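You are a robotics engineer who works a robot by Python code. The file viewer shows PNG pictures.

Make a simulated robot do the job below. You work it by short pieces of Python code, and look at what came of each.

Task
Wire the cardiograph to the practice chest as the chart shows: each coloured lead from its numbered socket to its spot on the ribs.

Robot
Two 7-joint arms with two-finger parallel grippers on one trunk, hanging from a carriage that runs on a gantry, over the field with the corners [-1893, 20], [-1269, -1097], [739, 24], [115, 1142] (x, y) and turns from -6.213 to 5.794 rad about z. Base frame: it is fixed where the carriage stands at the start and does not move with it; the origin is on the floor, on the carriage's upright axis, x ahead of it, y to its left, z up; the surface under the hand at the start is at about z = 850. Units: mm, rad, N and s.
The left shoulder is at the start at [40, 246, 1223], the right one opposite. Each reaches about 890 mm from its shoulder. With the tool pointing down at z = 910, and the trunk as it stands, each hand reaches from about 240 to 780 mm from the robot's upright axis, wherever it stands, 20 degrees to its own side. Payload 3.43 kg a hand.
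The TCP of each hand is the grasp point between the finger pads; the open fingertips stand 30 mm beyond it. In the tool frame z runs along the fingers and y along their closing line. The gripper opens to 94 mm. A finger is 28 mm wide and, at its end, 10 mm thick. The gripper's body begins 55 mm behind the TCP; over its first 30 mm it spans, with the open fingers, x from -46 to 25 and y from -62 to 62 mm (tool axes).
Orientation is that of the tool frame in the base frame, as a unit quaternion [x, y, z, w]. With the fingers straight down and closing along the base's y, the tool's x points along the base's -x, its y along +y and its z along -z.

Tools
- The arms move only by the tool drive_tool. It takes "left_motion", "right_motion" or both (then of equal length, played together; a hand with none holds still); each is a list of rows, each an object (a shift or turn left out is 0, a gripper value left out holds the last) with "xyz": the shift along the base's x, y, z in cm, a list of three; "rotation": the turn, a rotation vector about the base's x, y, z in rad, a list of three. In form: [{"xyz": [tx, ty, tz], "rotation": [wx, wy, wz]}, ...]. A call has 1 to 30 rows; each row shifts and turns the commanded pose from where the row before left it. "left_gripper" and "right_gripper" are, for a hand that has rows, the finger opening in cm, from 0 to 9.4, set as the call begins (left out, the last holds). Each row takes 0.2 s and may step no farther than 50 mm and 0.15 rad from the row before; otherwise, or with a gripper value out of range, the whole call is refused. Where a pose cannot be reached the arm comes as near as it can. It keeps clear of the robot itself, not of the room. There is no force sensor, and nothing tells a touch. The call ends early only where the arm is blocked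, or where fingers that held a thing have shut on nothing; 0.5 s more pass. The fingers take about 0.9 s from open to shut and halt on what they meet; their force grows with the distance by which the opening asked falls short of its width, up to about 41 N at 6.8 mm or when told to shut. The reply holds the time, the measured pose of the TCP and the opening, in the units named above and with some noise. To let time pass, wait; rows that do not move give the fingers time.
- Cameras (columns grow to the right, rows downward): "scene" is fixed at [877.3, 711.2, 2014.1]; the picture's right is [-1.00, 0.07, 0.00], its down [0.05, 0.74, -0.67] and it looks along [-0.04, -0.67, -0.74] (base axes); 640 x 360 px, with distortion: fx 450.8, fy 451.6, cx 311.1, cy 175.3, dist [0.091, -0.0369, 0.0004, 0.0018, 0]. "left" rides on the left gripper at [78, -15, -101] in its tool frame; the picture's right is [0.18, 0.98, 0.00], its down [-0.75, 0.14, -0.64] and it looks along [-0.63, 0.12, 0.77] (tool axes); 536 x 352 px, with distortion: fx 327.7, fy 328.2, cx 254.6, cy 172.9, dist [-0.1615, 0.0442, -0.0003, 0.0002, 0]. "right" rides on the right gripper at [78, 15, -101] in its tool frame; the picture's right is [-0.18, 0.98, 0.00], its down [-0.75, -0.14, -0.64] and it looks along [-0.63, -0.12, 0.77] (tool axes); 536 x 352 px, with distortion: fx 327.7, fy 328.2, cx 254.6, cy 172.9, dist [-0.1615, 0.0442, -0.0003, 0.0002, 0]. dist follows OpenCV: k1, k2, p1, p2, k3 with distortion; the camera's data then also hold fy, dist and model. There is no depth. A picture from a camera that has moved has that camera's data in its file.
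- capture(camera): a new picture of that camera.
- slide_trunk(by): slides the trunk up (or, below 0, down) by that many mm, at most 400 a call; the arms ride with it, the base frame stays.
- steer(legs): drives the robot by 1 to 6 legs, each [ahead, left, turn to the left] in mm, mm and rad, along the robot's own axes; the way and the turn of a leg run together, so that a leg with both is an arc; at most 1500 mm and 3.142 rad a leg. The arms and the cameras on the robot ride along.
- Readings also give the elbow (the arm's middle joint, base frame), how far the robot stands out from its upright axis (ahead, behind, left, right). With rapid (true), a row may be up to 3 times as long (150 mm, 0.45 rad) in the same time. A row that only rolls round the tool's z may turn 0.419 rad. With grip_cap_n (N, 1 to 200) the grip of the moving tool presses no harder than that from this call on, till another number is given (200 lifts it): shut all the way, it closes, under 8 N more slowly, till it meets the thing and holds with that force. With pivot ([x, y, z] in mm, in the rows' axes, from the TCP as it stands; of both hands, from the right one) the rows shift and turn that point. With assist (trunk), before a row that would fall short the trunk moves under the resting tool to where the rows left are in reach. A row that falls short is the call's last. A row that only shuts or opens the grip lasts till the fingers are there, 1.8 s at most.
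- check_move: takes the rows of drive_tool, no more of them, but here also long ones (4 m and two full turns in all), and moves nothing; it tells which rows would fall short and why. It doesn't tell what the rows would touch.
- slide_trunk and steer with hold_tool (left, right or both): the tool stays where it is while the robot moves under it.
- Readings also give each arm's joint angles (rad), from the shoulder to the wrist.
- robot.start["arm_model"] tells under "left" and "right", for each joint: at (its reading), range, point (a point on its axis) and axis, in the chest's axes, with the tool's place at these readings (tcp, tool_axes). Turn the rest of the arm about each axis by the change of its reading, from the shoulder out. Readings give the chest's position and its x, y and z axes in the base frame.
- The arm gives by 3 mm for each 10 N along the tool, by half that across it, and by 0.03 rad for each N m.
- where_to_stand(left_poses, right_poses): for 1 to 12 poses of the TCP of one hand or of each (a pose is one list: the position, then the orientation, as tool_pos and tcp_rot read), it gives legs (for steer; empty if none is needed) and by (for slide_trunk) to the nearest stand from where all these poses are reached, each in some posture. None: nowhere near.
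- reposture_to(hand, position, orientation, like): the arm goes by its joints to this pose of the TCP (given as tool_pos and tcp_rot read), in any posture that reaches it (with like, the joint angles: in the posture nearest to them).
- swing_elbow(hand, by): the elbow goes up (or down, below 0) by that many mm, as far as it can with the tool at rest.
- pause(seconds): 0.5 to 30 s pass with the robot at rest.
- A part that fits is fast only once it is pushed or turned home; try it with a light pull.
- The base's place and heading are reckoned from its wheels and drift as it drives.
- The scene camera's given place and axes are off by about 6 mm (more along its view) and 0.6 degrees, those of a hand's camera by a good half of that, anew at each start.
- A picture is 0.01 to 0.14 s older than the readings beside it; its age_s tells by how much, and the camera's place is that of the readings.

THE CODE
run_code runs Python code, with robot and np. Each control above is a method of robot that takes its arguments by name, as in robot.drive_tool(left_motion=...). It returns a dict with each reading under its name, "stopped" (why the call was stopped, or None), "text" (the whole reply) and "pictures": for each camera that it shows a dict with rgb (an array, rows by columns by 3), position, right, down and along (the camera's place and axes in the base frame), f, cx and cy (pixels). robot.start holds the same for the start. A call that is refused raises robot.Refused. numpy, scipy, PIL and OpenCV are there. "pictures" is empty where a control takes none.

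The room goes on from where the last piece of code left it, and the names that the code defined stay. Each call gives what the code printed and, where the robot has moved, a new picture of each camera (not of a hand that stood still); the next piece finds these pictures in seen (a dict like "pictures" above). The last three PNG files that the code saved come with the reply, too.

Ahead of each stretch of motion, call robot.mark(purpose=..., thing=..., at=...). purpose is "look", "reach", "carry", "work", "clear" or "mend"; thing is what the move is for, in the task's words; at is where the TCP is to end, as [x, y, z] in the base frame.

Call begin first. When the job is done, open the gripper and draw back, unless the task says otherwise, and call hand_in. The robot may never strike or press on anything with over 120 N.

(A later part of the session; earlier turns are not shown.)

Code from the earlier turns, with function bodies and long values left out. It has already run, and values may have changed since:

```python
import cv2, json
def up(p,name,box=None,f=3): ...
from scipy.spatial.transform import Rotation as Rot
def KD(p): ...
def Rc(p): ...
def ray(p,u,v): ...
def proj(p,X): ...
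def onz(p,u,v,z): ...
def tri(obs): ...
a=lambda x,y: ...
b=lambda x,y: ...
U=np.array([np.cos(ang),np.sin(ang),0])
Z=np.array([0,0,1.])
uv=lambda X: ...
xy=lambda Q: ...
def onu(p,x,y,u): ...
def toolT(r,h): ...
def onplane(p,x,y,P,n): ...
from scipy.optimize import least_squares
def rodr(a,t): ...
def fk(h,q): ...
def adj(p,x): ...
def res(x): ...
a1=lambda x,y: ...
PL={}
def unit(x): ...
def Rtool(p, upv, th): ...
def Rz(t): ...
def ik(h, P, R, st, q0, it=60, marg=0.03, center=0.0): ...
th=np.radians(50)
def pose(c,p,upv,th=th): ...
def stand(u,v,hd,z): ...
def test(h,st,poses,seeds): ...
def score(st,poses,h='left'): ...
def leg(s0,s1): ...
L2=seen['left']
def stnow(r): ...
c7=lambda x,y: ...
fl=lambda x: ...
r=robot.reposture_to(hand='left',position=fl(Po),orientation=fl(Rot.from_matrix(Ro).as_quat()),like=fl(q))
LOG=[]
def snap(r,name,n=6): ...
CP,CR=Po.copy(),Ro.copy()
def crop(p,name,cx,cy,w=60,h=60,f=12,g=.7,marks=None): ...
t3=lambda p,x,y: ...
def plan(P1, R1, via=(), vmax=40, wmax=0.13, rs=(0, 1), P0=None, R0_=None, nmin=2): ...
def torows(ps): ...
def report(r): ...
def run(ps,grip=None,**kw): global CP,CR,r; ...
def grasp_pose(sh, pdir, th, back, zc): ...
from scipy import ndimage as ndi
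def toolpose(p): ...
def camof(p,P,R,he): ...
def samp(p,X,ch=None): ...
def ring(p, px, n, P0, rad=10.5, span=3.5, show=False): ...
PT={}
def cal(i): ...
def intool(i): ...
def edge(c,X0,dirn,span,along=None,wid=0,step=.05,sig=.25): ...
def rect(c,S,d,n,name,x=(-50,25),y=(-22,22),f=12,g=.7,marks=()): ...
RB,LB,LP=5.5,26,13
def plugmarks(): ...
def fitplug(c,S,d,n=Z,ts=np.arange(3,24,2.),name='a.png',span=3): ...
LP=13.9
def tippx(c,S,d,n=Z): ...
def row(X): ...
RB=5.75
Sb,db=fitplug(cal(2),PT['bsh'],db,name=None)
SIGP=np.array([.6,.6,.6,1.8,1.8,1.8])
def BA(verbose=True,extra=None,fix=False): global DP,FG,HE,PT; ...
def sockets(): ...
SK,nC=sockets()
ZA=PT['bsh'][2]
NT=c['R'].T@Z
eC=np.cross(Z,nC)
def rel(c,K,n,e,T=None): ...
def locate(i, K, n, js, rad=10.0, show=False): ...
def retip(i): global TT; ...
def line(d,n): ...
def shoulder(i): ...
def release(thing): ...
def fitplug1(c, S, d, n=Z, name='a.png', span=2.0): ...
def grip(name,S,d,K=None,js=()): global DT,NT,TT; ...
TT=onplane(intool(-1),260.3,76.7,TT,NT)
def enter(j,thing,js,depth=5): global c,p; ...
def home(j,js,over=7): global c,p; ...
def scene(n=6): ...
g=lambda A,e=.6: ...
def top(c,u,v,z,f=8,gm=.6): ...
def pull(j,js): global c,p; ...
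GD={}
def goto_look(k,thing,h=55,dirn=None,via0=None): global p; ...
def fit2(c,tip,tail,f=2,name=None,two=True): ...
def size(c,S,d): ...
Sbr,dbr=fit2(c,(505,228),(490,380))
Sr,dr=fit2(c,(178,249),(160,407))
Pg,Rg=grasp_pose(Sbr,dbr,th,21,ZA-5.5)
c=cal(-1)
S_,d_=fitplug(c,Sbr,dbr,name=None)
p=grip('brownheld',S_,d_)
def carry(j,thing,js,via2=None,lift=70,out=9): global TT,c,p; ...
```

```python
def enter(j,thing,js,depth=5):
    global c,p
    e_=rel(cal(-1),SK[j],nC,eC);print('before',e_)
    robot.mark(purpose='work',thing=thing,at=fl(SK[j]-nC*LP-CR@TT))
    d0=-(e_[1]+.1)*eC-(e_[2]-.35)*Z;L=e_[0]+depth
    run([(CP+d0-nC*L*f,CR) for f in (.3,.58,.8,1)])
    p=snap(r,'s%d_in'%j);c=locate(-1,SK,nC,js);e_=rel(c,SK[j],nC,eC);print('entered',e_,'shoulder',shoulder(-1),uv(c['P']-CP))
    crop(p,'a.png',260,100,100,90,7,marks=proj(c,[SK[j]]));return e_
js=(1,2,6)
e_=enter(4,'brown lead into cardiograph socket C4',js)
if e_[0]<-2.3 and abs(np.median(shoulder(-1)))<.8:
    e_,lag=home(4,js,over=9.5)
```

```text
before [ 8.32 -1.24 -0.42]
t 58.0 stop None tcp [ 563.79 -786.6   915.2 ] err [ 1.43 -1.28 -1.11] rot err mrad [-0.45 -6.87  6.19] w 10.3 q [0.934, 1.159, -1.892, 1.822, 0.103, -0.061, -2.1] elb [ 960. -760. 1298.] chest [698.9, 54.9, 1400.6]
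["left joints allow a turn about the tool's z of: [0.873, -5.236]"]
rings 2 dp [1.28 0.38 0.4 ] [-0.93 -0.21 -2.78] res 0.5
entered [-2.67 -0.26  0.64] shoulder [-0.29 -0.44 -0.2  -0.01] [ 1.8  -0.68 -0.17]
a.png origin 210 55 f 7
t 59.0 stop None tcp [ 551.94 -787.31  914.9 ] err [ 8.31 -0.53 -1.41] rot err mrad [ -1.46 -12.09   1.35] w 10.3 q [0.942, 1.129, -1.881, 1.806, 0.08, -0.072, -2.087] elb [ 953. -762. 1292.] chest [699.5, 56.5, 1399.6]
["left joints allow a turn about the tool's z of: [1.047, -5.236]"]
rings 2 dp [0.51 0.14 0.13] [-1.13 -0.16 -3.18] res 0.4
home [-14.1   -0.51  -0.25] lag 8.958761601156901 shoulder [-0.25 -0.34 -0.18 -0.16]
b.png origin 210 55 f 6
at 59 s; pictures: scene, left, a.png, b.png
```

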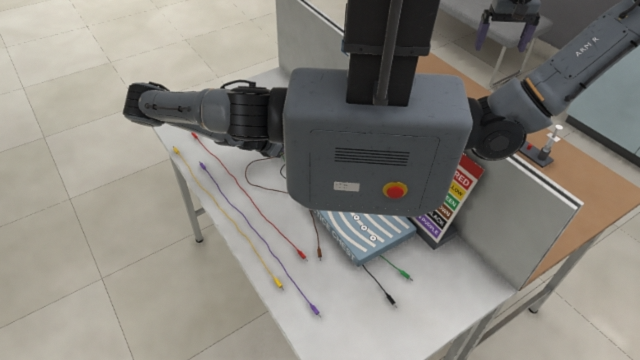

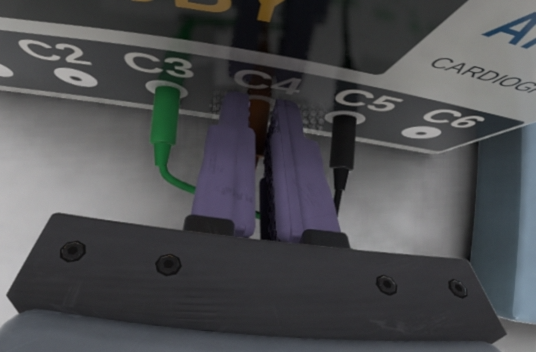

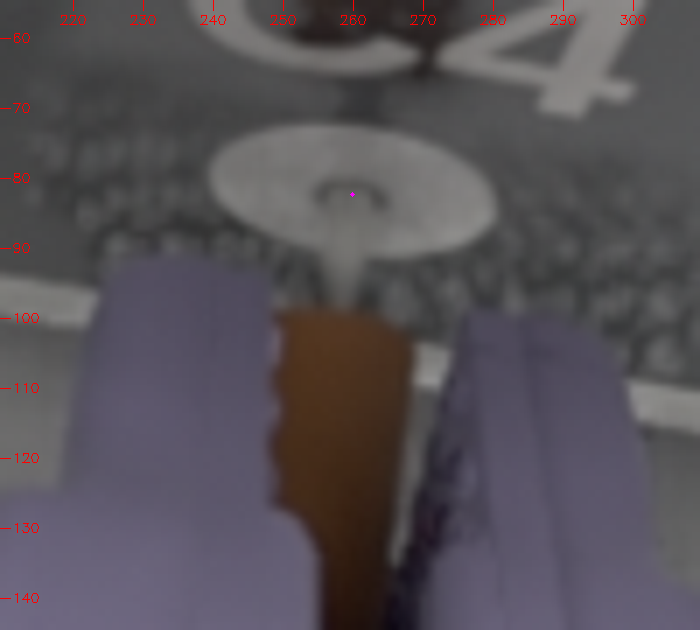

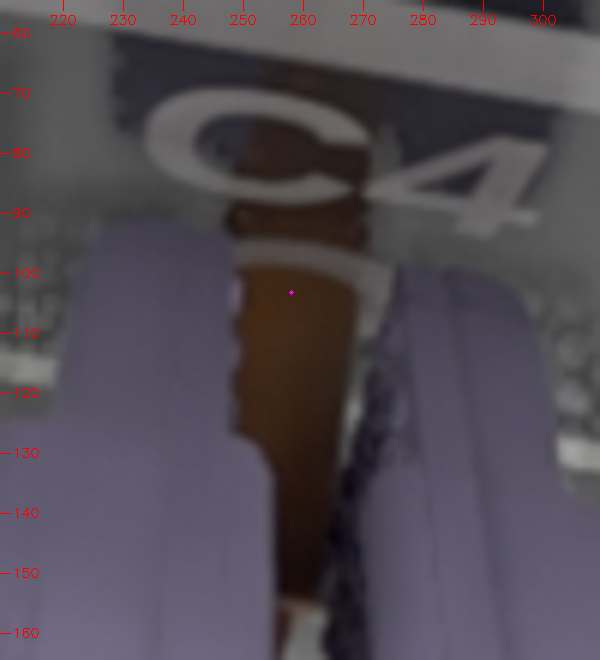

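```python
e_=pull(4,js)
assert e_[0]<-13.6
release('brown lead in socket C4')
p=snap(r,'s4_rel');up(g(p['rgb'],.7),'b.png',(100,40,536,280),3)
PL['redL']=uv(Sr-dr*13);GD['redL']=dr
goto_look('redL','red lead, cardiograph-end plug',h=35)
```

```text
t 59.9 stop None tcp [ 552.21 -787.24  914.7 ] err [-1.95 -1.28 -1.61] rot err mrad [-0.56 -4.   -0.84] w 10.3 q [0.934, 1.136, -1.881, 1.806, 0.094, -0.063, -2.096] elb [ 954. -758. 1293.] chest [698.7, 56.0, 1400.4]
["left joints allow a turn about the tool's z of: [1.047, -5.236]"]
rings 2 dp [ 0.83 -0.23  0.25] [-1.3  -0.2  -2.82] res 0.4
pulled [-14.07  -0.62  -0.05] lag -1.3183422517225067 shoulder [-0.23 -0.33 -0.23 -0.15]
c.png origin 210 55 f 6
t 60.9 stop None tcp [ 553.93 -785.79  916.7 ] err [-0.22  0.17  0.39] rot err mrad [-3.92 -2.4   1.3 ] w 24.3 q [0.934, 1.14, -1.881, 1.812, 0.096, -0.066, -2.098] elb [ 955. -762. 1292.] chest [698.9, 56.2, 1400.5]
["left joints allow a turn about the tool's z of: [1.047, -5.236]"]
t 64.5 stop None tcp [  778.58 -1055.86   914.4 ] err [ 0.09  0.89 -2.13] rot err mrad [ 0.27  3.09 -0.41] w 28.6 q [0.901, 1.176, -1.695, 1.438, -0.122, -0.803, -0.935] elb [ 963. -762. 1300.] chest [698.8, 56.3, 1400.5]
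["left joints allow a turn about the tool's z of: [2.443, -6.283]"]
at 65 s; pictures: scene, left, c.png, b.png, a.png
```

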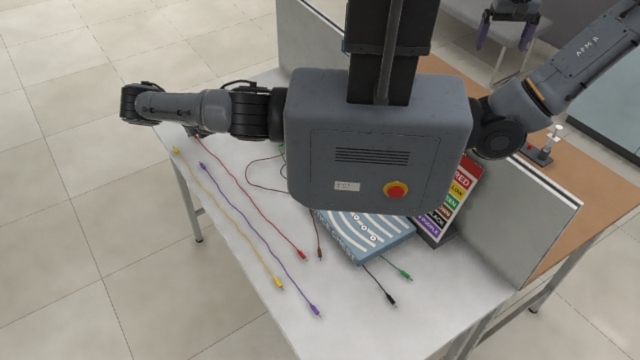

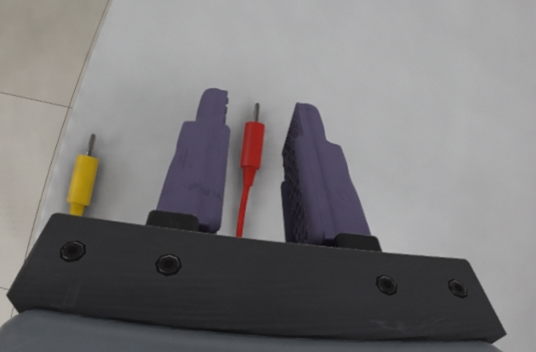

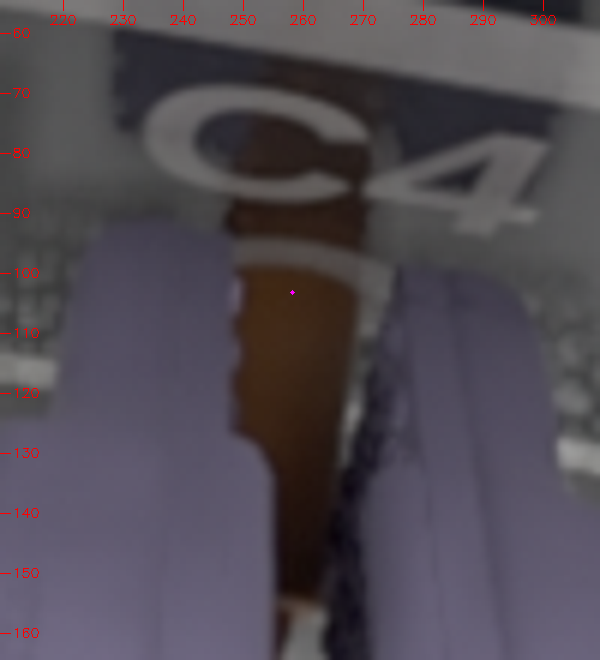

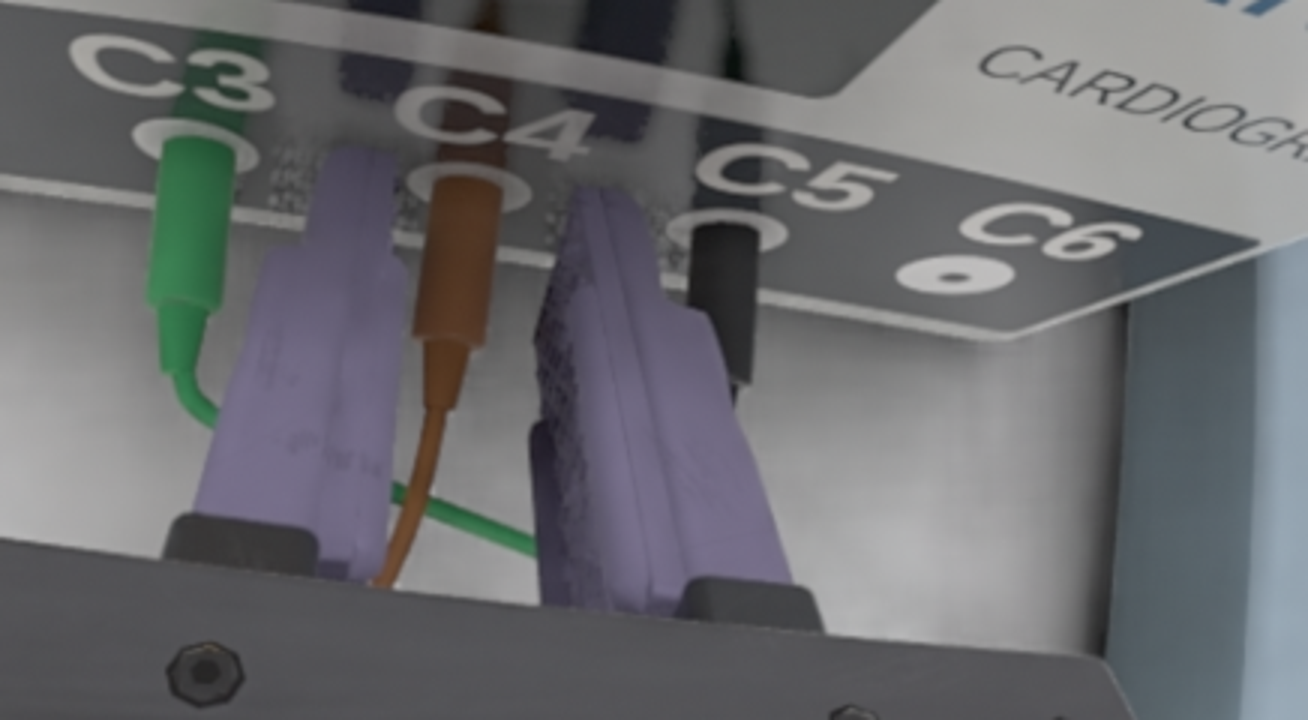

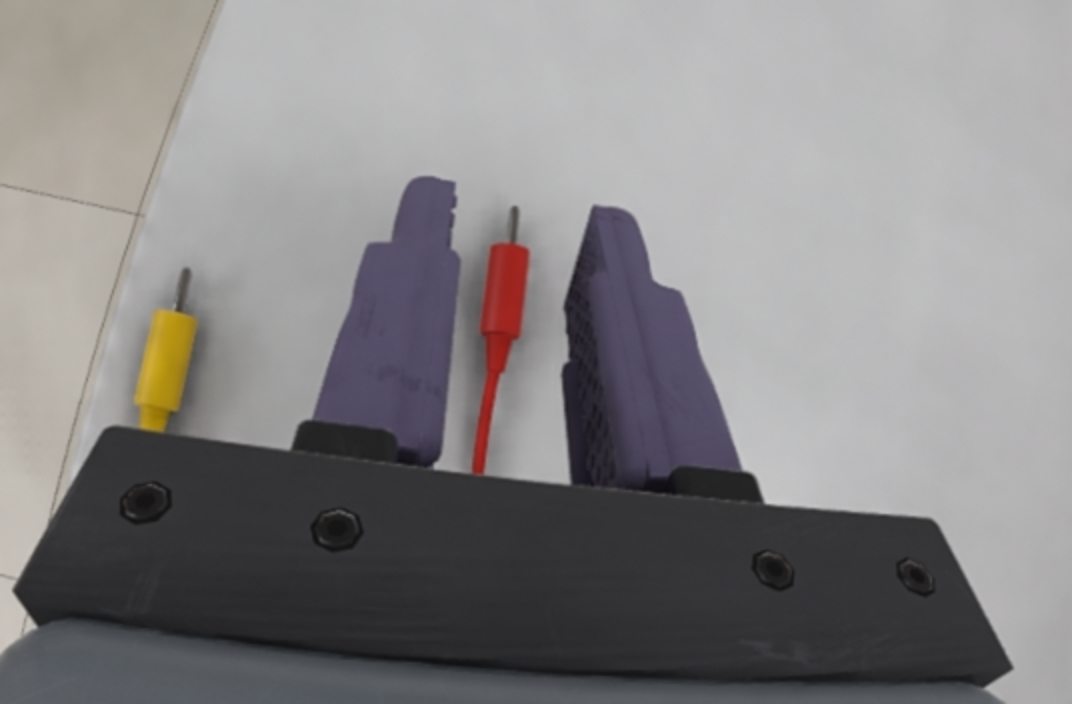

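```python
def pick(k,S,d,th_=None,back=21):
    global p,c
    Pg,Rg=grasp_pose(S,d,th if th_ is None else th_,back,ZA-5.4)
    run(plan(Pg,Rg,via=[Pg+Z*min(25,(CP-Pg)[2]*.5)],vmax=16))
    p=snap(r,k+'0');c=cal(-1);S_,d_=fitplug(c,S,d,name=None,span=2.2);print('size',size(c,S_,d_),uv(c['P']-CP))
    assert np.linalg.norm(S_-S)<3
    p=grip(k+'held',S_,d_);crop(p,'b.png',258,125,100,130,5)
c=cal(-1)
Sr,dr=fit2(c,(515,206),(496,372));Sy,dy=fit2(c,(187,268),(153,430))
PL['yellowL']=uv(Sy-dy*13);GD['yellowL']=dy
pick('red',Sr,dr)
carry(1,'red lead to cardiograph socket C1',(1,2),lift=60)
```

```text
S [  777.64 -1091.33   857.02] d [0.081, -0.997, 0.0] width 11.46 n 11 sh [-0.02  0.12 -0.04  0.02] tip 13.84
S [  864.38 -1051.4    857.02] d [0.057, -0.998, 0.0] width 12.36 n 11 sh [-0.05  0.01  0.01 -0.01] tip 13.7
t 65.6 stop None tcp [  775.21 -1057.18   880.8 ] err [ 0.42 -0.71 -0.83] rot err mrad [-1.26  2.11  0.54] w 28.6 q [0.857, 1.093, -1.714, 1.323, -0.063, -0.773, -0.935] elb [ 945. -757. 1276.] chest [699.0, 56.2, 1400.5]
["left joints allow a turn about the tool's z of: [2.618, -6.283]"]
S [  778.06 -1092.24   857.02] d [0.082, -0.997, 0.0] width 11.39 n 11 sh [ 0.    0.02 -0.   -0.03] tip 13.94
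size 39.04 [ 0.44 -0.82 -0.35]
t 66.4 stop None tcp [  775.   -1056.95   880.7 ] err [ 0.21 -0.48 -0.93] rot err mrad [-1.26  2.11  0.54] w 10.3 q [0.857, 1.093, -1.714, 1.323, -0.063, -0.773, -0.935] elb [ 945. -757. 1276.] chest [698.9, 56.2, 1400.4]
["left joints allow a turn about the tool's z of: [2.618, -6.283]"]
tip px [261.05  74.79] TT [13.36  0.14 53.69] ahead of / above low corner 35.73 5.78
b.png origin 208 60 f 5
t 70.1 stop None tcp [ 588.7  -916.75  915.1 ] err [ 1.42  0.66 -0.2 ] rot err mrad [ 0.84 -1.58  1.17] w 10.3 q [1.063, 1.101, -1.929, 1.436, 0.04, 0.288, -2.0] elb [ 938. -775. 1304.] chest [698.9, 54.9, 1400.2]
["left joints allow a turn about the tool's z of: [1.222, -6.283]"]
rings 2 dp [-0.41 -0.95  0.29] [-1.03  0.18 -1.02] res 0.8
tip px [260.61  74.56] shift along, side 0.09 -0.23
[ 8.96 -1.16  0.41] [-0.12 -0.24 -0.31 -0.37] [ 0.1  -0.83  0.03]
a.png origin 210 35 f 8
at 70 s; pictures: scene, left, b.png, a.png
```

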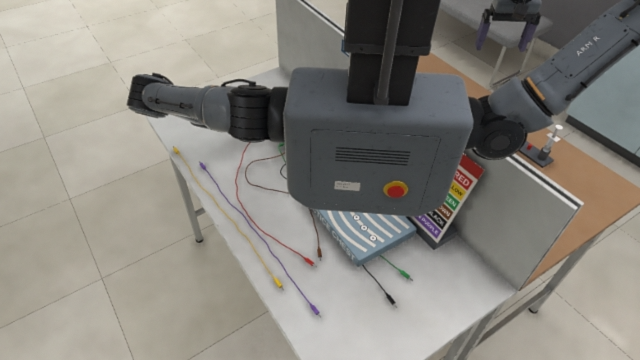

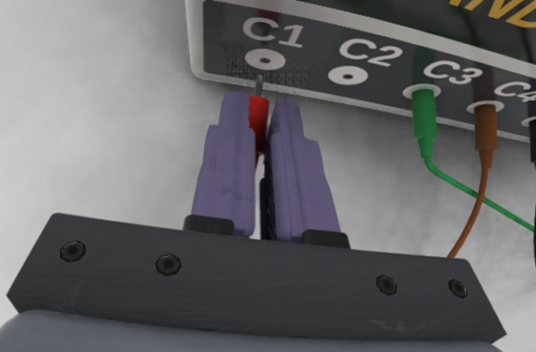

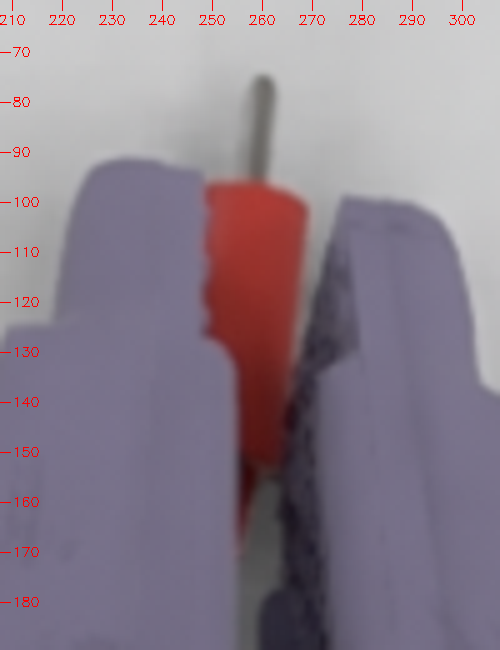

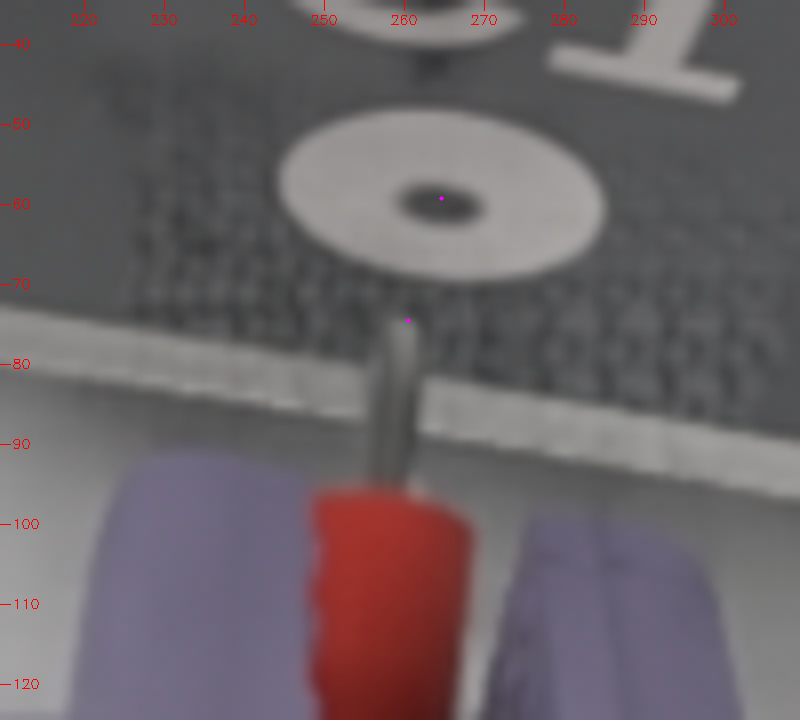

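```python
TT=onplane(intool(-1),260.1,74.7,TT-NT*.35,NT)
js=(2,)
e_=enter(1,'red lead into cardiograph socket C1',js)
if e_[0]<-2.3 and abs(np.median(shoulder(-1)))<.8:
    e_,lag=home(1,js,over=9.5)
```

```text
before [ 8.9  -1.37  0.06]
t 71.2 stop None tcp [ 574.56 -917.68  915.  ] err [ 1.23 -0.44 -0.59] rot err mrad [ 0.07 -0.55  4.24] w 10.3 q [1.068, 1.079, -1.92, 1.431, 0.028, 0.271, -1.993] elb [ 930. -775. 1302.] chest [699.1, 55.1, 1400.2]
["left joints allow a turn about the tool's z of: [1.222, -6.283]"]
rings 1 dp [ 0.82 -0.03 -0.44] [-0.16 -0.38 -0.28] res 0.1
entered [-3.34  0.17 -0.17] shoulder [ 0.07 -0.05 -0.05  0.04] [ 1.7  -0.37 -0.45]
a.png origin 210 55 f 7
t 72.3 stop None tcp [ 563.85 -917.99  913.8 ] err [ 8.66  0.65 -1.79] rot err mrad [  2.77 -17.59   3.16] w 10.2 q [1.077, 1.049, -1.915, 1.417, 0.002, 0.255, -1.981] elb [ 922. -781. 1302.] chest [700.2, 56.7, 1400.5]
["left joints allow a turn about the tool's z of: [1.222, -6.283]"]
rings 1 dp [-0.11  0.1   0.09] [0.05 0.05 0.01] res 0.0
home [-13.99  -0.38  -1.81] lag 8.827535704278347 shoulder [-0.07 -0.2   0.02  0.22]
b.png origin 210 55 f 6
at 72 s; pictures: scene, left, a.png, b.png
```

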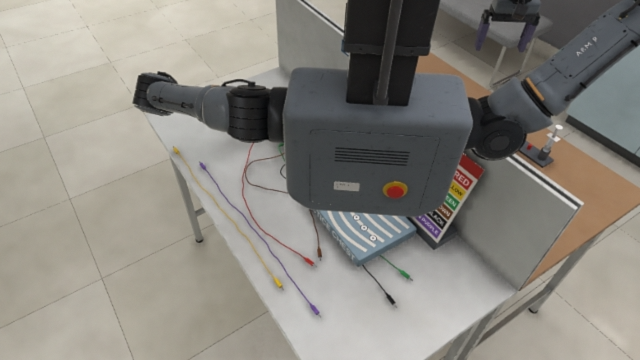

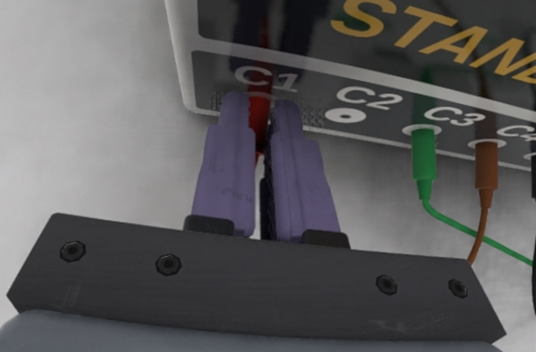

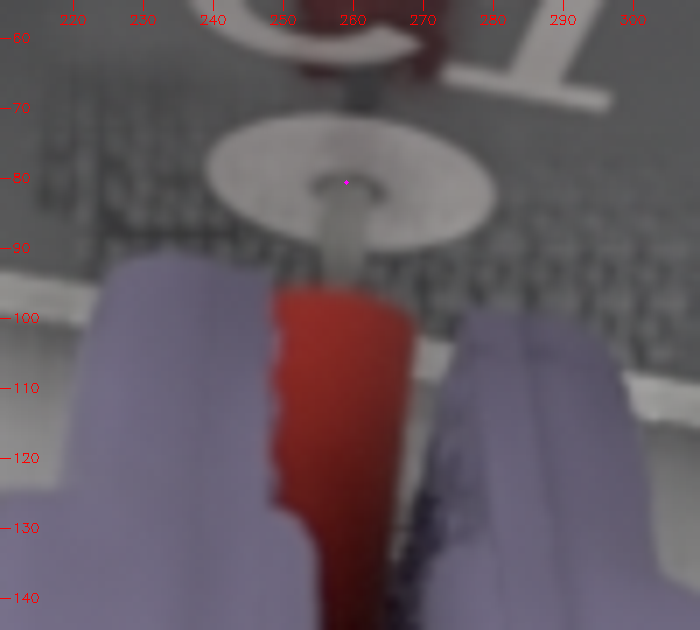

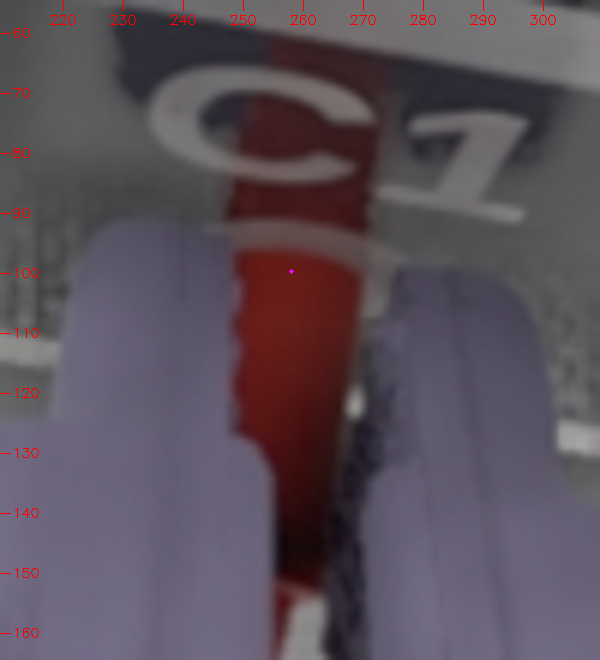

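```python
eh=e_.copy();e_=pull(1,js)
assert e_[0]<eh[0]+.6
release('red lead in socket C1')
p=snap(r,'s1_rel');up(g(p['rgb'],.7),'b.png',(150,40,536,280),2.5)
goto_look('purpleL','purple lead, cardiograph-end plug',h=50)
```

```text
t 73.2 stop None tcp [ 564.12 -917.92  913.7 ] err [-1.47 -0.08 -1.89] rot err mrad [ 0.45 -3.36  1.42] w 10.2 q [1.068, 1.058, -1.911, 1.419, 0.016, 0.262, -1.986] elb [ 922. -777. 1298.] chest [698.2, 55.6, 1401.0]
["left joints allow a turn about the tool's z of: [1.222, -6.283]"]
rings 1 dp [ 0.41 -0.82 -0.49] [-0.35 -0.25  0.14] res 0.2
pulled [-14.37   0.02  -2.12] lag -1.6719586272155729 shoulder [-0.06 -0.17  0.08  0.14]
c.png origin 210 55 f 6
t 74.0 stop None tcp [ 565.5  -919.95  915.1 ] err [-0.08 -2.11 -0.49] rot err mrad [3.57 2.39 0.4 ] w 24.4 q [1.066, 1.058, -1.909, 1.417, 0.023, 0.271, -1.983] elb [ 923. -776. 1300.] chest [698.3, 55.6, 1401.1]
["left joints allow a turn about the tool's z of: [1.222, -6.283]"]
t 77.5 stop None tcp [ 820.1 -898.2  931.3] err [-0.63 -1.27 -0.23] rot err mrad [ 0.59  0.84 -1.39] w 28.5 q [0.878, 1.407, -2.033, 1.941, 0.475, -1.014, -1.271] elb [1027. -722. 1337.] chest [698.3, 55.5, 1400.6]
["left joints allow a turn about the tool's z of: [1.745, -4.363]"]
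at 77 s; pictures: scene, left, c.png, b.png, a.png
```

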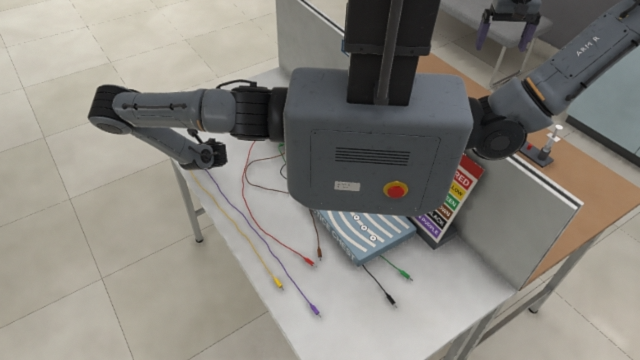

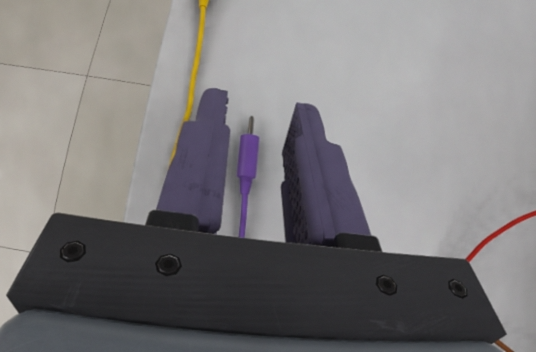

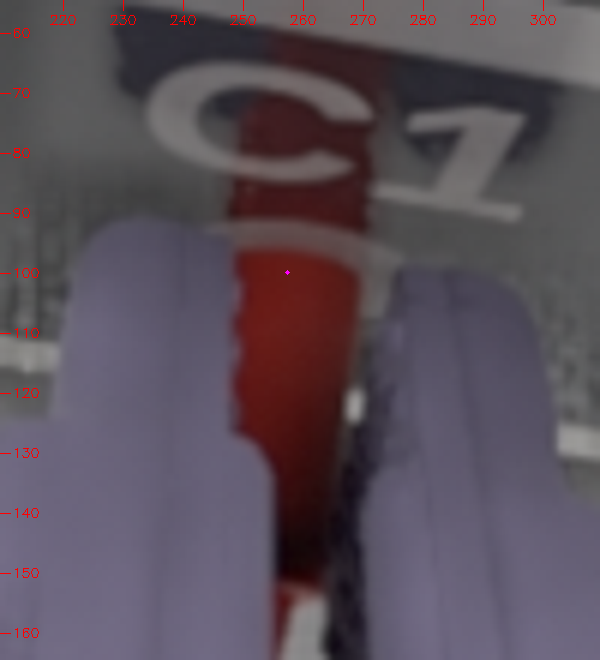

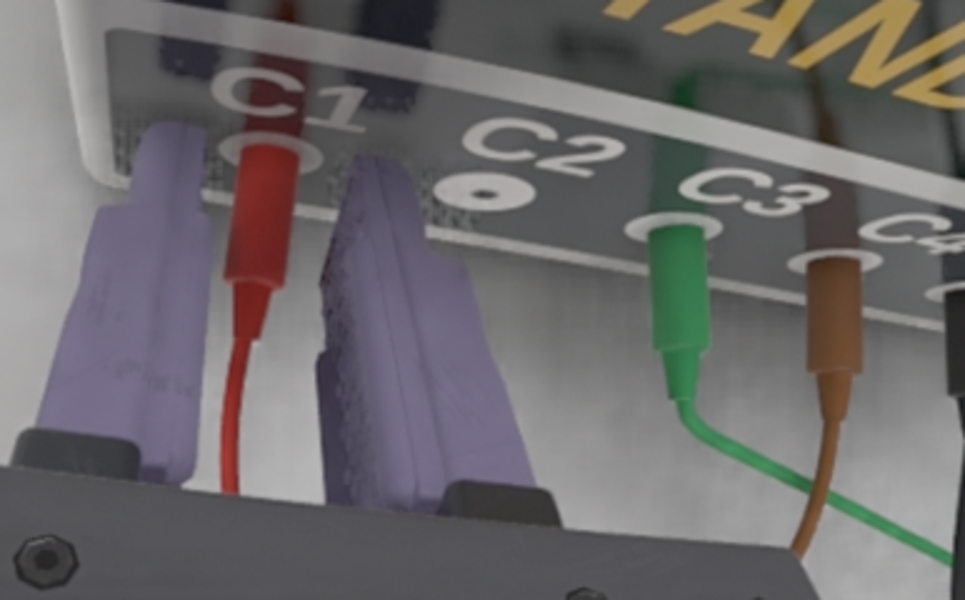

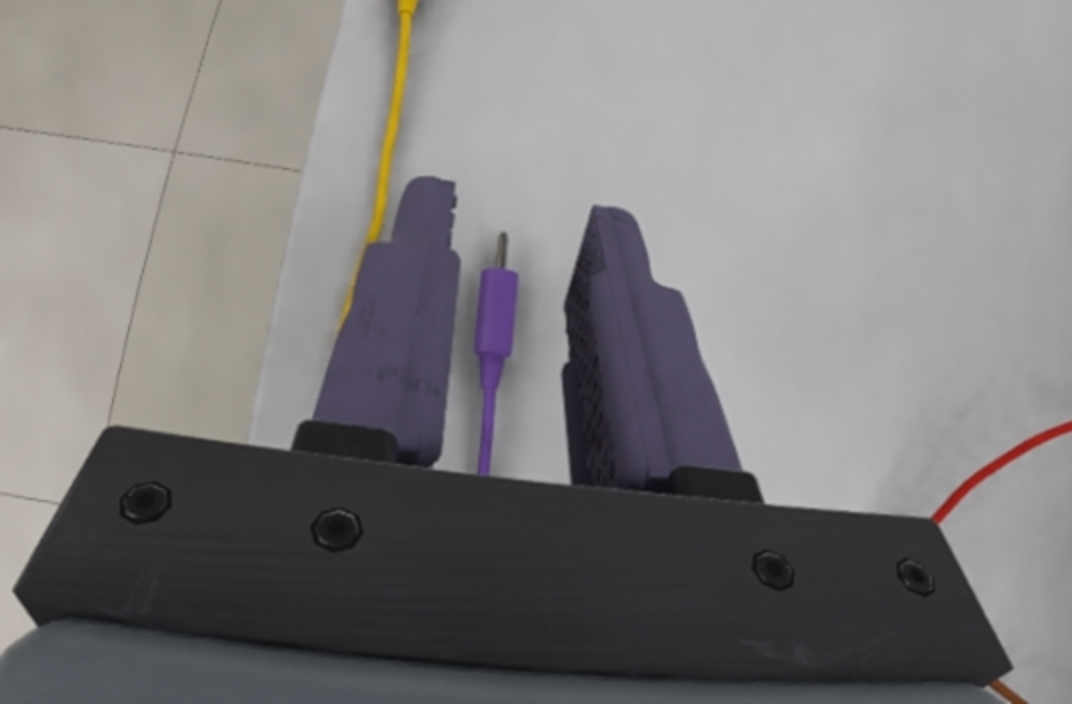

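```python
c=cal(-1)
Sp,dpu=fit2(c,(503,232),(490,390))
pick('purple',Sp,dpu)
carry(6,'purple lead to cardiograph socket C6',(6,),lift=75,via2=Z*45+nC*40)
```

```text
S [ 817.36 -930.83  857.02] d [0.047, -0.999, 0.0] width 11.83 n 11 sh [-0.06  0.07  0.02 -0.02] tip 13.84
t 78.9 stop None tcp [ 815.09 -895.28  879.1 ] err [-0.61  0.61 -2.53] rot err mrad [-1.08  1.23 -5.42] w 28.5 q [0.803, 1.264, -2.039, 1.784, 0.504, -1.025, -1.187] elb [1001. -736. 1304.] chest [698.3, 55.6, 1400.6]
["left joints allow a turn about the tool's z of: [2.094, -6.109]"]
S [ 818.02 -928.74  857.02] d [0.056, -0.998, 0.0] width 11.44 n 11 sh [ 0.04  0.02 -0.09 -0.02] tip 13.78
size 39.16 [-1.07 -0.27 -1.85]
t 79.6 stop None tcp [ 815.14 -895.19  879.  ] err [-0.57  0.69 -2.63] rot err mrad [-1.08  1.23 -5.42] w 10.0 q [0.803, 1.264, -2.039, 1.784, 0.504, -1.025, -1.187] elb [1001. -736. 1304.] chest [698.3, 55.6, 1400.6]
["left joints allow a turn about the tool's z of: [2.094, -6.109]"]
tip px [260.68  79.71] TT [12.31  0.08 50.13] ahead of / above low corner 32.32 7.27
b.png origin 208 60 f 5
t 83.2 stop None tcp [ 566.9  -697.74  912.4 ] err [ 0.17 -0.37 -1.42] rot err mrad [-3.96  1.32 -0.92] w 10.1 q [0.937, 1.127, -2.087, 1.991, 0.309, -0.236, -2.197] elb [ 957. -760. 1287.] chest [698.3, 55.5, 1400.5]
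["left joints allow a turn about the tool's z of: [0.873, -5.236]"]
rings 1 dp [ 0.7   0.98 -0.34] [ 0.2  -0.3  -0.45] res 0.2
tip px [260.46  79.42] shift along, side 0.13 -0.12
[ 8.1   0.03 -0.96] [ 0.12  0.16 -0.13 -0.17] [-0.72  0.12 -1.49]
a.png origin 210 35 f 8
at 83 s; pictures: scene, left, b.png, a.png
```

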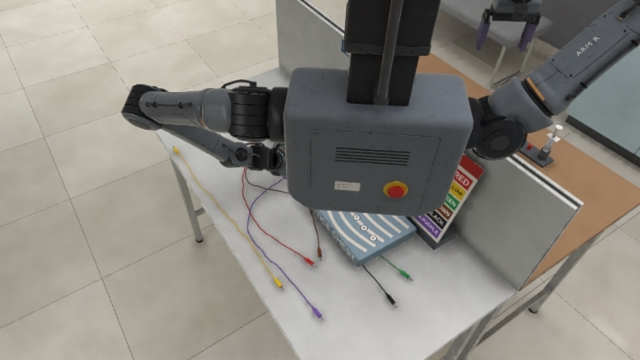

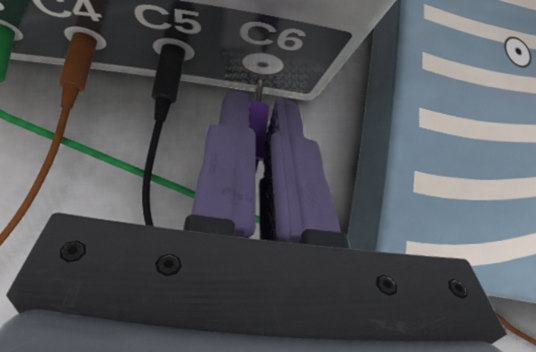

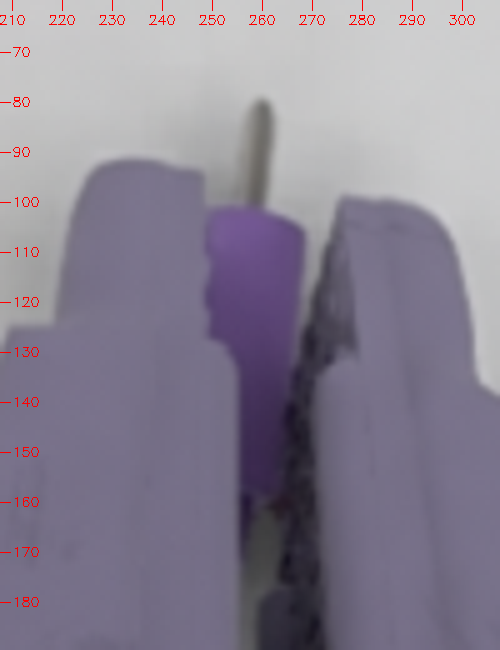

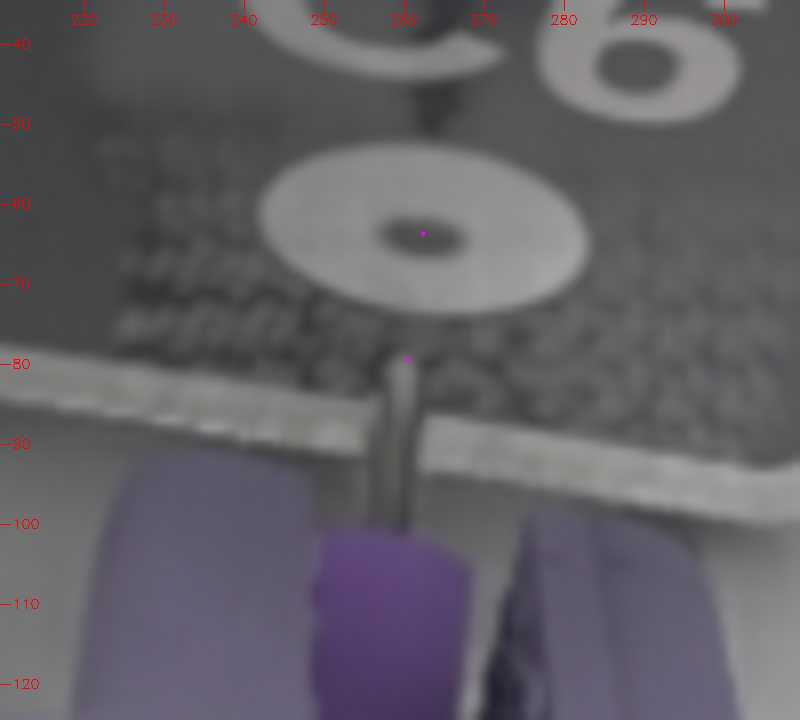

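```python
def ringpts(c,K,n,plug,rad=10.1,span=1.6):
    n=unit(n);e1=unit(np.cross(n,Z) if abs(n[2])<.9 else U);e2=np.cross(n,e1)
    A=np.linspace(0,2*np.pi,60,endpoint=False);D=np.outer(np.cos(A),e1)+np.outer(np.sin(A),e2)
    if plug:
        v=c['position']-K;v=unit(v-n*(v@n));D=D[D@v>-.35]
    rr=np.arange(rad-span,rad+span,.05);X=K+D[:,None]*rr[None,:,None]
    I=samp(c,X.reshape(-1,3)).mean(1).reshape(len(D),-1)
    G=-ndi.gaussian_filter1d(I,6,axis=1,order=1,mode='nearest');k=G.argmax(1)
    px=proj(c,K+D*rr[k][:,None]);ok=(k>6)&(k<len(rr)-7)&(px[:,1]>2)&(px[:,0]>2)&(px[:,0]<533)&(G.max(1)>.3*np.median(G.max(1)))
    return px[ok]
def locate2(i,K,n,free,plugged,rad=10.):
    i%=len(LOG);P,R=toolpose(LOG[i]);d=DP.get(i,np.zeros(6));x=np.r_[d,0.]
    mk=lambda d:camof(LOG[i],P+d[:3],Rot.from_rotvec(d[3:6]*.001).as_matrix()@R,HE)
    for it in range(3):
        c=mk(x);E={j:ringpts(c,K[j],n,j in plugged,rad+.1) for j in (*free,*plugged) if 10<proj(c,K[j])[0,0]<526}
        Kc,Dc=KD(c);E={j:np.c_[cv2.undistortPointsIter(e[:,None],Kc,Dc,None,None,(3,100,1e-9))[:,0],np.ones(len(e))] for j,e in E.items() if len(e)>10}
        def f(x):
            c=mk(x);o=c['position'];rr=[]
            for j,e in E.items():
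                w=e@Rc(c);X=o+w*(((K[j]-o)@n)/(w@n))[:,None]-K[j];L=np.linalg.norm(X,axis=1);Dn=X/L[:,None]
                sc=np.linalg.norm(proj(c,K[j]+Dn*(rad+.5))-proj(c,K[j]+Dn*(rad-.5)),axis=1)
                rr.append(((L-rad)*sc-x[6])/.35)
            return np.concatenate(rr+[x[:6]/SIGP,[x[6]/.3]])
        o=least_squares(f,x,loss='soft_l1');x=o.x
    DP[i]=x[:6];print('rings',{j:len(e) for j,e in E.items()},'dp',uv(x[:3]),uv(x[3:6]),'bias',x[6].round(2),'med res px',(np.median(np.abs(o.fun))*.35).round(2))
    return cal(i)
nm={p_['name']:i for i,p_ in enumerate(LOG)}
for k,fr,pl in(('s4_pre',(2,4,6),(3,5)),('s4_pre',(4,),(3,5)),('s1_pre',(1,2),(3,4)),('s1_in',(2,),(3,4)),('s1_home',(2,),(3,4))): print(k,uv(DP[nm[k]][:3]));locate2(nm[k],SK,nC,fr,pl)
c=locate2(-1,SK,nC,(6,),(4,5))
TT=onplane(intool(-1),260.0,79.5,TT-NT*.9,NT);print(TT)
print(rel(c,SK[6],nC,eC))
```

```text
s4_pre [-0.04  0.05  0.51]
rings {2: 60, 4: 60, 6: 60, 3: 37, 5: 37} dp [-0.07  0.1   0.63] [-1.92 -1.8  -1.57] bias 0.31 med res px 0.1
s4_pre [-0.07  0.1   0.63]
rings {4: 60, 3: 37, 5: 37} dp [-0.05  0.04  0.54] [-1.22 -0.65 -2.24] bias 0.29 med res px 0.09
s1_pre [-0.41 -0.95  0.29]
rings {1: 60, 2: 60, 3: 37, 4: 36} dp [-0.5  -0.78  0.22] [-5.54 -0.16 -0.63] bias 0.31 med res px 0.1
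s1_in [ 0.82 -0.03 -0.44]
rings {2: 60, 3: 37, 4: 36} dp [ 0.64 -0.21 -0.52] [-1.66  0.64 -5.2 ] bias 0.28 med res px 0.1
s1_home [-0.11  0.1   0.09]
rings {2: 60, 3: 37, 4: 36} dp [-0.21 -0.04  0.21] [-1.24  0.47 -3.73] bias 0.28 med res px 0.11
rings {6: 60, 4: 36, 5: 37} dp [1.64 0.85 1.28] [-1.81 -0.58 -2.01] bias 0.31 med res px 0.09
[11.94 -0.16 51.09]
[ 8.65 -0.27 -0.25]
at 83 s; pictures: none, as the robot has not moved
```

```python
locate1=locate
PLUGGED={1,3,4,5}
def locate(i,K,n,js,rad=10.,show=False):
    fr=[j for j in js if j not in PLUGGED];pl=[j for j in js if j in PLUGGED]
    if fr: locate1(i,K,n,fr)
    return locate2(i,K,n,fr,pl,rad)
js=(4,5)
e_=enter(6,'purple lead into cardiograph socket C6',js)
if e_[0]<-2.3 and abs(np.median(shoulder(-1)))<.8:
    e_,lag=home(6,js,over=9.5)
```

```text
before [ 8.65 -0.27 -0.25]
t 84.1 stop None tcp [ 557.77 -699.52  913.  ] err [ 4.67 -1.25 -1.41] rot err mrad [-4.35 -0.45 -0.68] w 10.1 q [0.942, 1.105, -2.073, 1.986, 0.291, -0.257, -2.182] elb [ 949. -762. 1284.] chest [699.0, 57.2, 1400.1]
["left joints allow a turn about the tool's z of: [0.873, -5.236]"]
rings {4: 37, 5: 37} dp [0.55 0.27 0.86] [-1.87  0.38 -1.18] bias 0.35 med res px 0.1
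entered [-0.68 -0.68 -0.09] shoulder [1.04 0.87 0.81 1.09] [ 4.48 -0.16 -0.15]
a.png origin 210 55 f 7
at 84 s; pictures: scene, left, a.png
```

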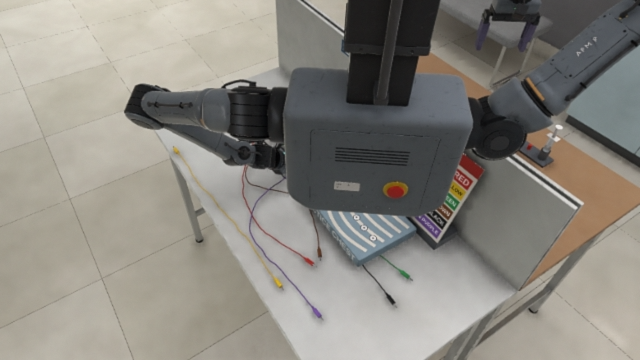

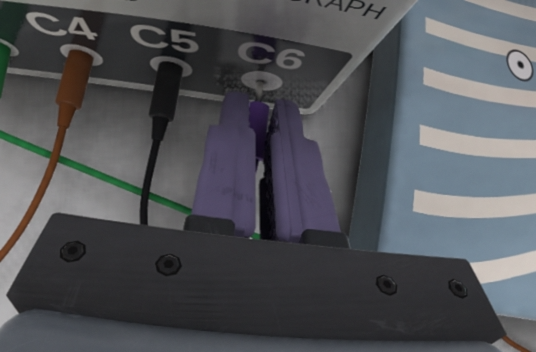

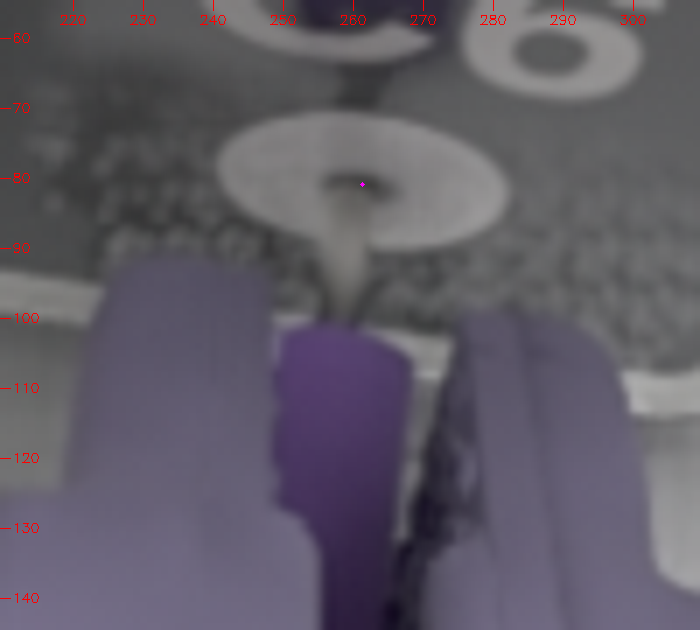

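```python
robot.mark(purpose='mend',thing='purple lead, pin re-centred on socket C6',at=fl(CP))
d0=eC*.8+Z*1.0
run([(CP+nC*4.5,CR),(CP+nC*5+d0,CR),(CP+nC*3.5+d0,CR),(CP+nC*1.5+d0,CR),(CP+d0,CR)])
p=snap(r,'s6_in2');c=locate(-1,SK,nC,js);e_=rel(c,SK[6],nC,eC);print('entered',e_,'shoulder',shoulder(-1),uv(c['P']-CP))
crop(p,'a.png',260,100,100,90,7,marks=proj(c,[SK[6]]))
if e_[0]<-2.3:
    robot.mark(purpose='work',thing='purple lead into cardiograph socket C6',at=fl(SK[6]-nC*LP-CR@TT))
    e_,lag=home(6,js,over=9.5)
```

```text
t 85.5 stop None tcp [ 553.83 -697.55  915.2 ] err [ 0.79 -0.08 -0.21] rot err mrad [-4.35 -0.45 -0.68] w 10.0 q [0.942, 1.103, -2.07, 1.986, 0.29, -0.26, -2.18] elb [ 951. -762. 1284.] chest [698.6, 56.9, 1400.1]
["left joints allow a turn about the tool's z of: [0.873, -5.236]"]
rings {4: 37, 5: 37} dp [ 1.09 -0.19  0.93] [-1.61 -0.2  -1.39] bias 0.39 med res px 0.08
entered [-3.16 -0.09  1.08] shoulder [0.24 0.07 0.53 1.03] [ 2.03 -0.56 -0.01]
a.png origin 210 55 f 7
t 86.5 stop None tcp [ 544.41 -699.05  914.3 ] err [ 9.37 -0.18 -1.11] rot err mrad [ -3.62 -13.47   2.4 ] w 10.0 q [0.953, 1.073, -2.054, 1.979, 0.257, -0.29, -2.154] elb [ 940. -764. 1281.] chest [700.6, 56.3, 1400.7]
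["left joints allow a turn about the tool's z of: [0.873, -5.411]"]
rings {4: 37, 5: 37} dp [0.69 0.95 0.59] [-0.8  -0.3  -1.96] bias 0.33 med res px 0.11
home [-13.61  -0.27   0.2 ] lag 9.254050002744117 shoulder [-0.03 -0.05 -0.07  0.02]
b.png origin 210 55 f 6
at 87 s; pictures: scene, left, a.png, b.png
```

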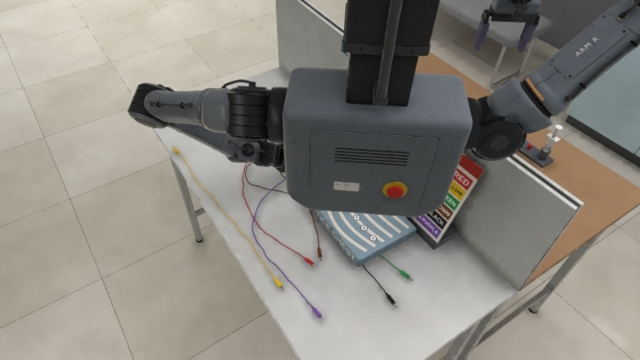

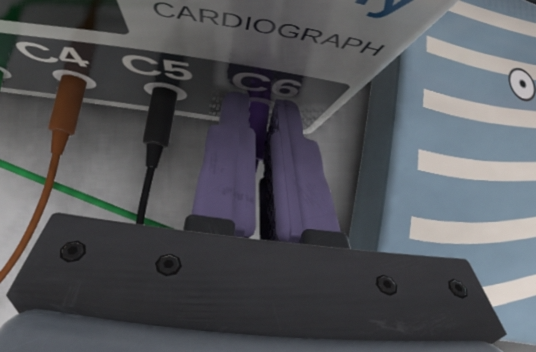

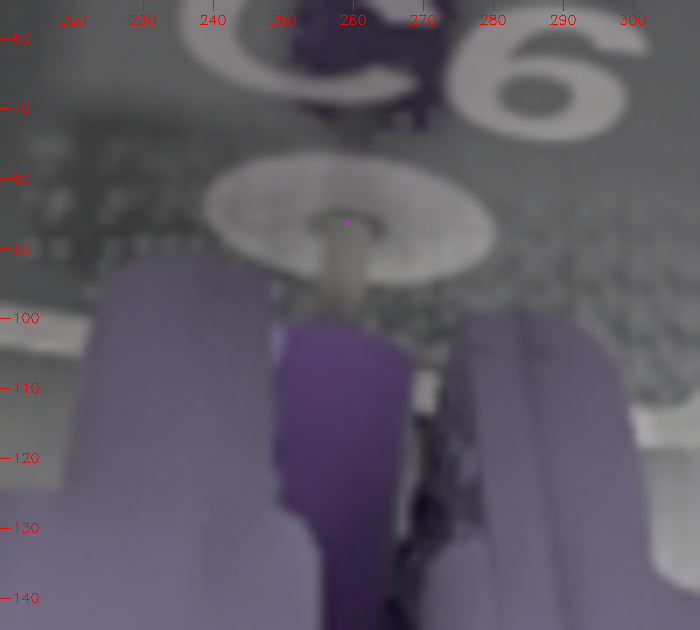

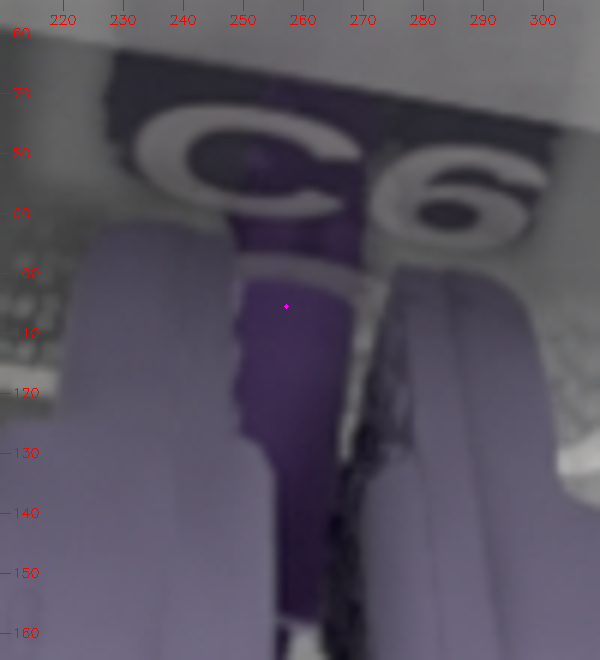

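```python
eh=e_.copy();e_=pull(6,js)
assert e_[0]<eh[0]+.5
release('purple lead in socket C6');PLUGGED.add(6)
p=snap(r,'s6_rel');up(g(p['rgb'],.7),'b.png',(0,40,436,280),2.5)
goto_look('yellowL','yellow lead, cardiograph-end plug',h=35)
```

```text
t 87.3 stop None tcp [ 544.77 -699.02  914.1 ] err [-1.1  -0.99 -1.31] rot err mrad [-6.08 -3.78  2.36] w 10.1 q [0.944, 1.082, -2.056, 1.979, 0.272, -0.278, -2.166] elb [ 944. -761. 1279.] chest [698.4, 55.6, 1401.7]
["left joints allow a turn about the tool's z of: [0.873, -5.236]"]
rings {4: 36, 5: 37} dp [0.8  0.08 0.18] [-0.78 -0.51 -1.25] bias 0.33 med res px 0.11
pulled [-13.56  -0.23   0.43] lag -1.3051759132932672 shoulder [-0.13 -0.1  -0.08 -0.05]
c.png origin 210 55 f 6
t 88.1 stop None tcp [ 545.33 -698.42  915.7 ] err [-0.53 -0.39  0.29] rot err mrad [0.21 4.   2.55] w 24.1 q [0.941, 1.086, -2.056, 1.981, 0.281, -0.267, -2.168] elb [ 945. -763. 1281.] chest [698.6, 55.8, 1401.8]
["left joints allow a turn about the tool's z of: [0.873, -5.236]"]
t 91.8 stop None tcp [  866.68 -1015.82   917.7 ] err [0.3  0.43 1.17] rot err mrad [ 1.7   1.54 -2.66] w 28.1 q [0.965, 1.367, -1.955, 1.574, 0.106, -0.733, -0.988] elb [1016. -735. 1332.] chest [698.6, 55.9, 1401.9]
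["left joints allow a turn about the tool's z of: [2.094, -4.189]"]
at 92 s; pictures: scene, left, c.png, b.png, a.png
```

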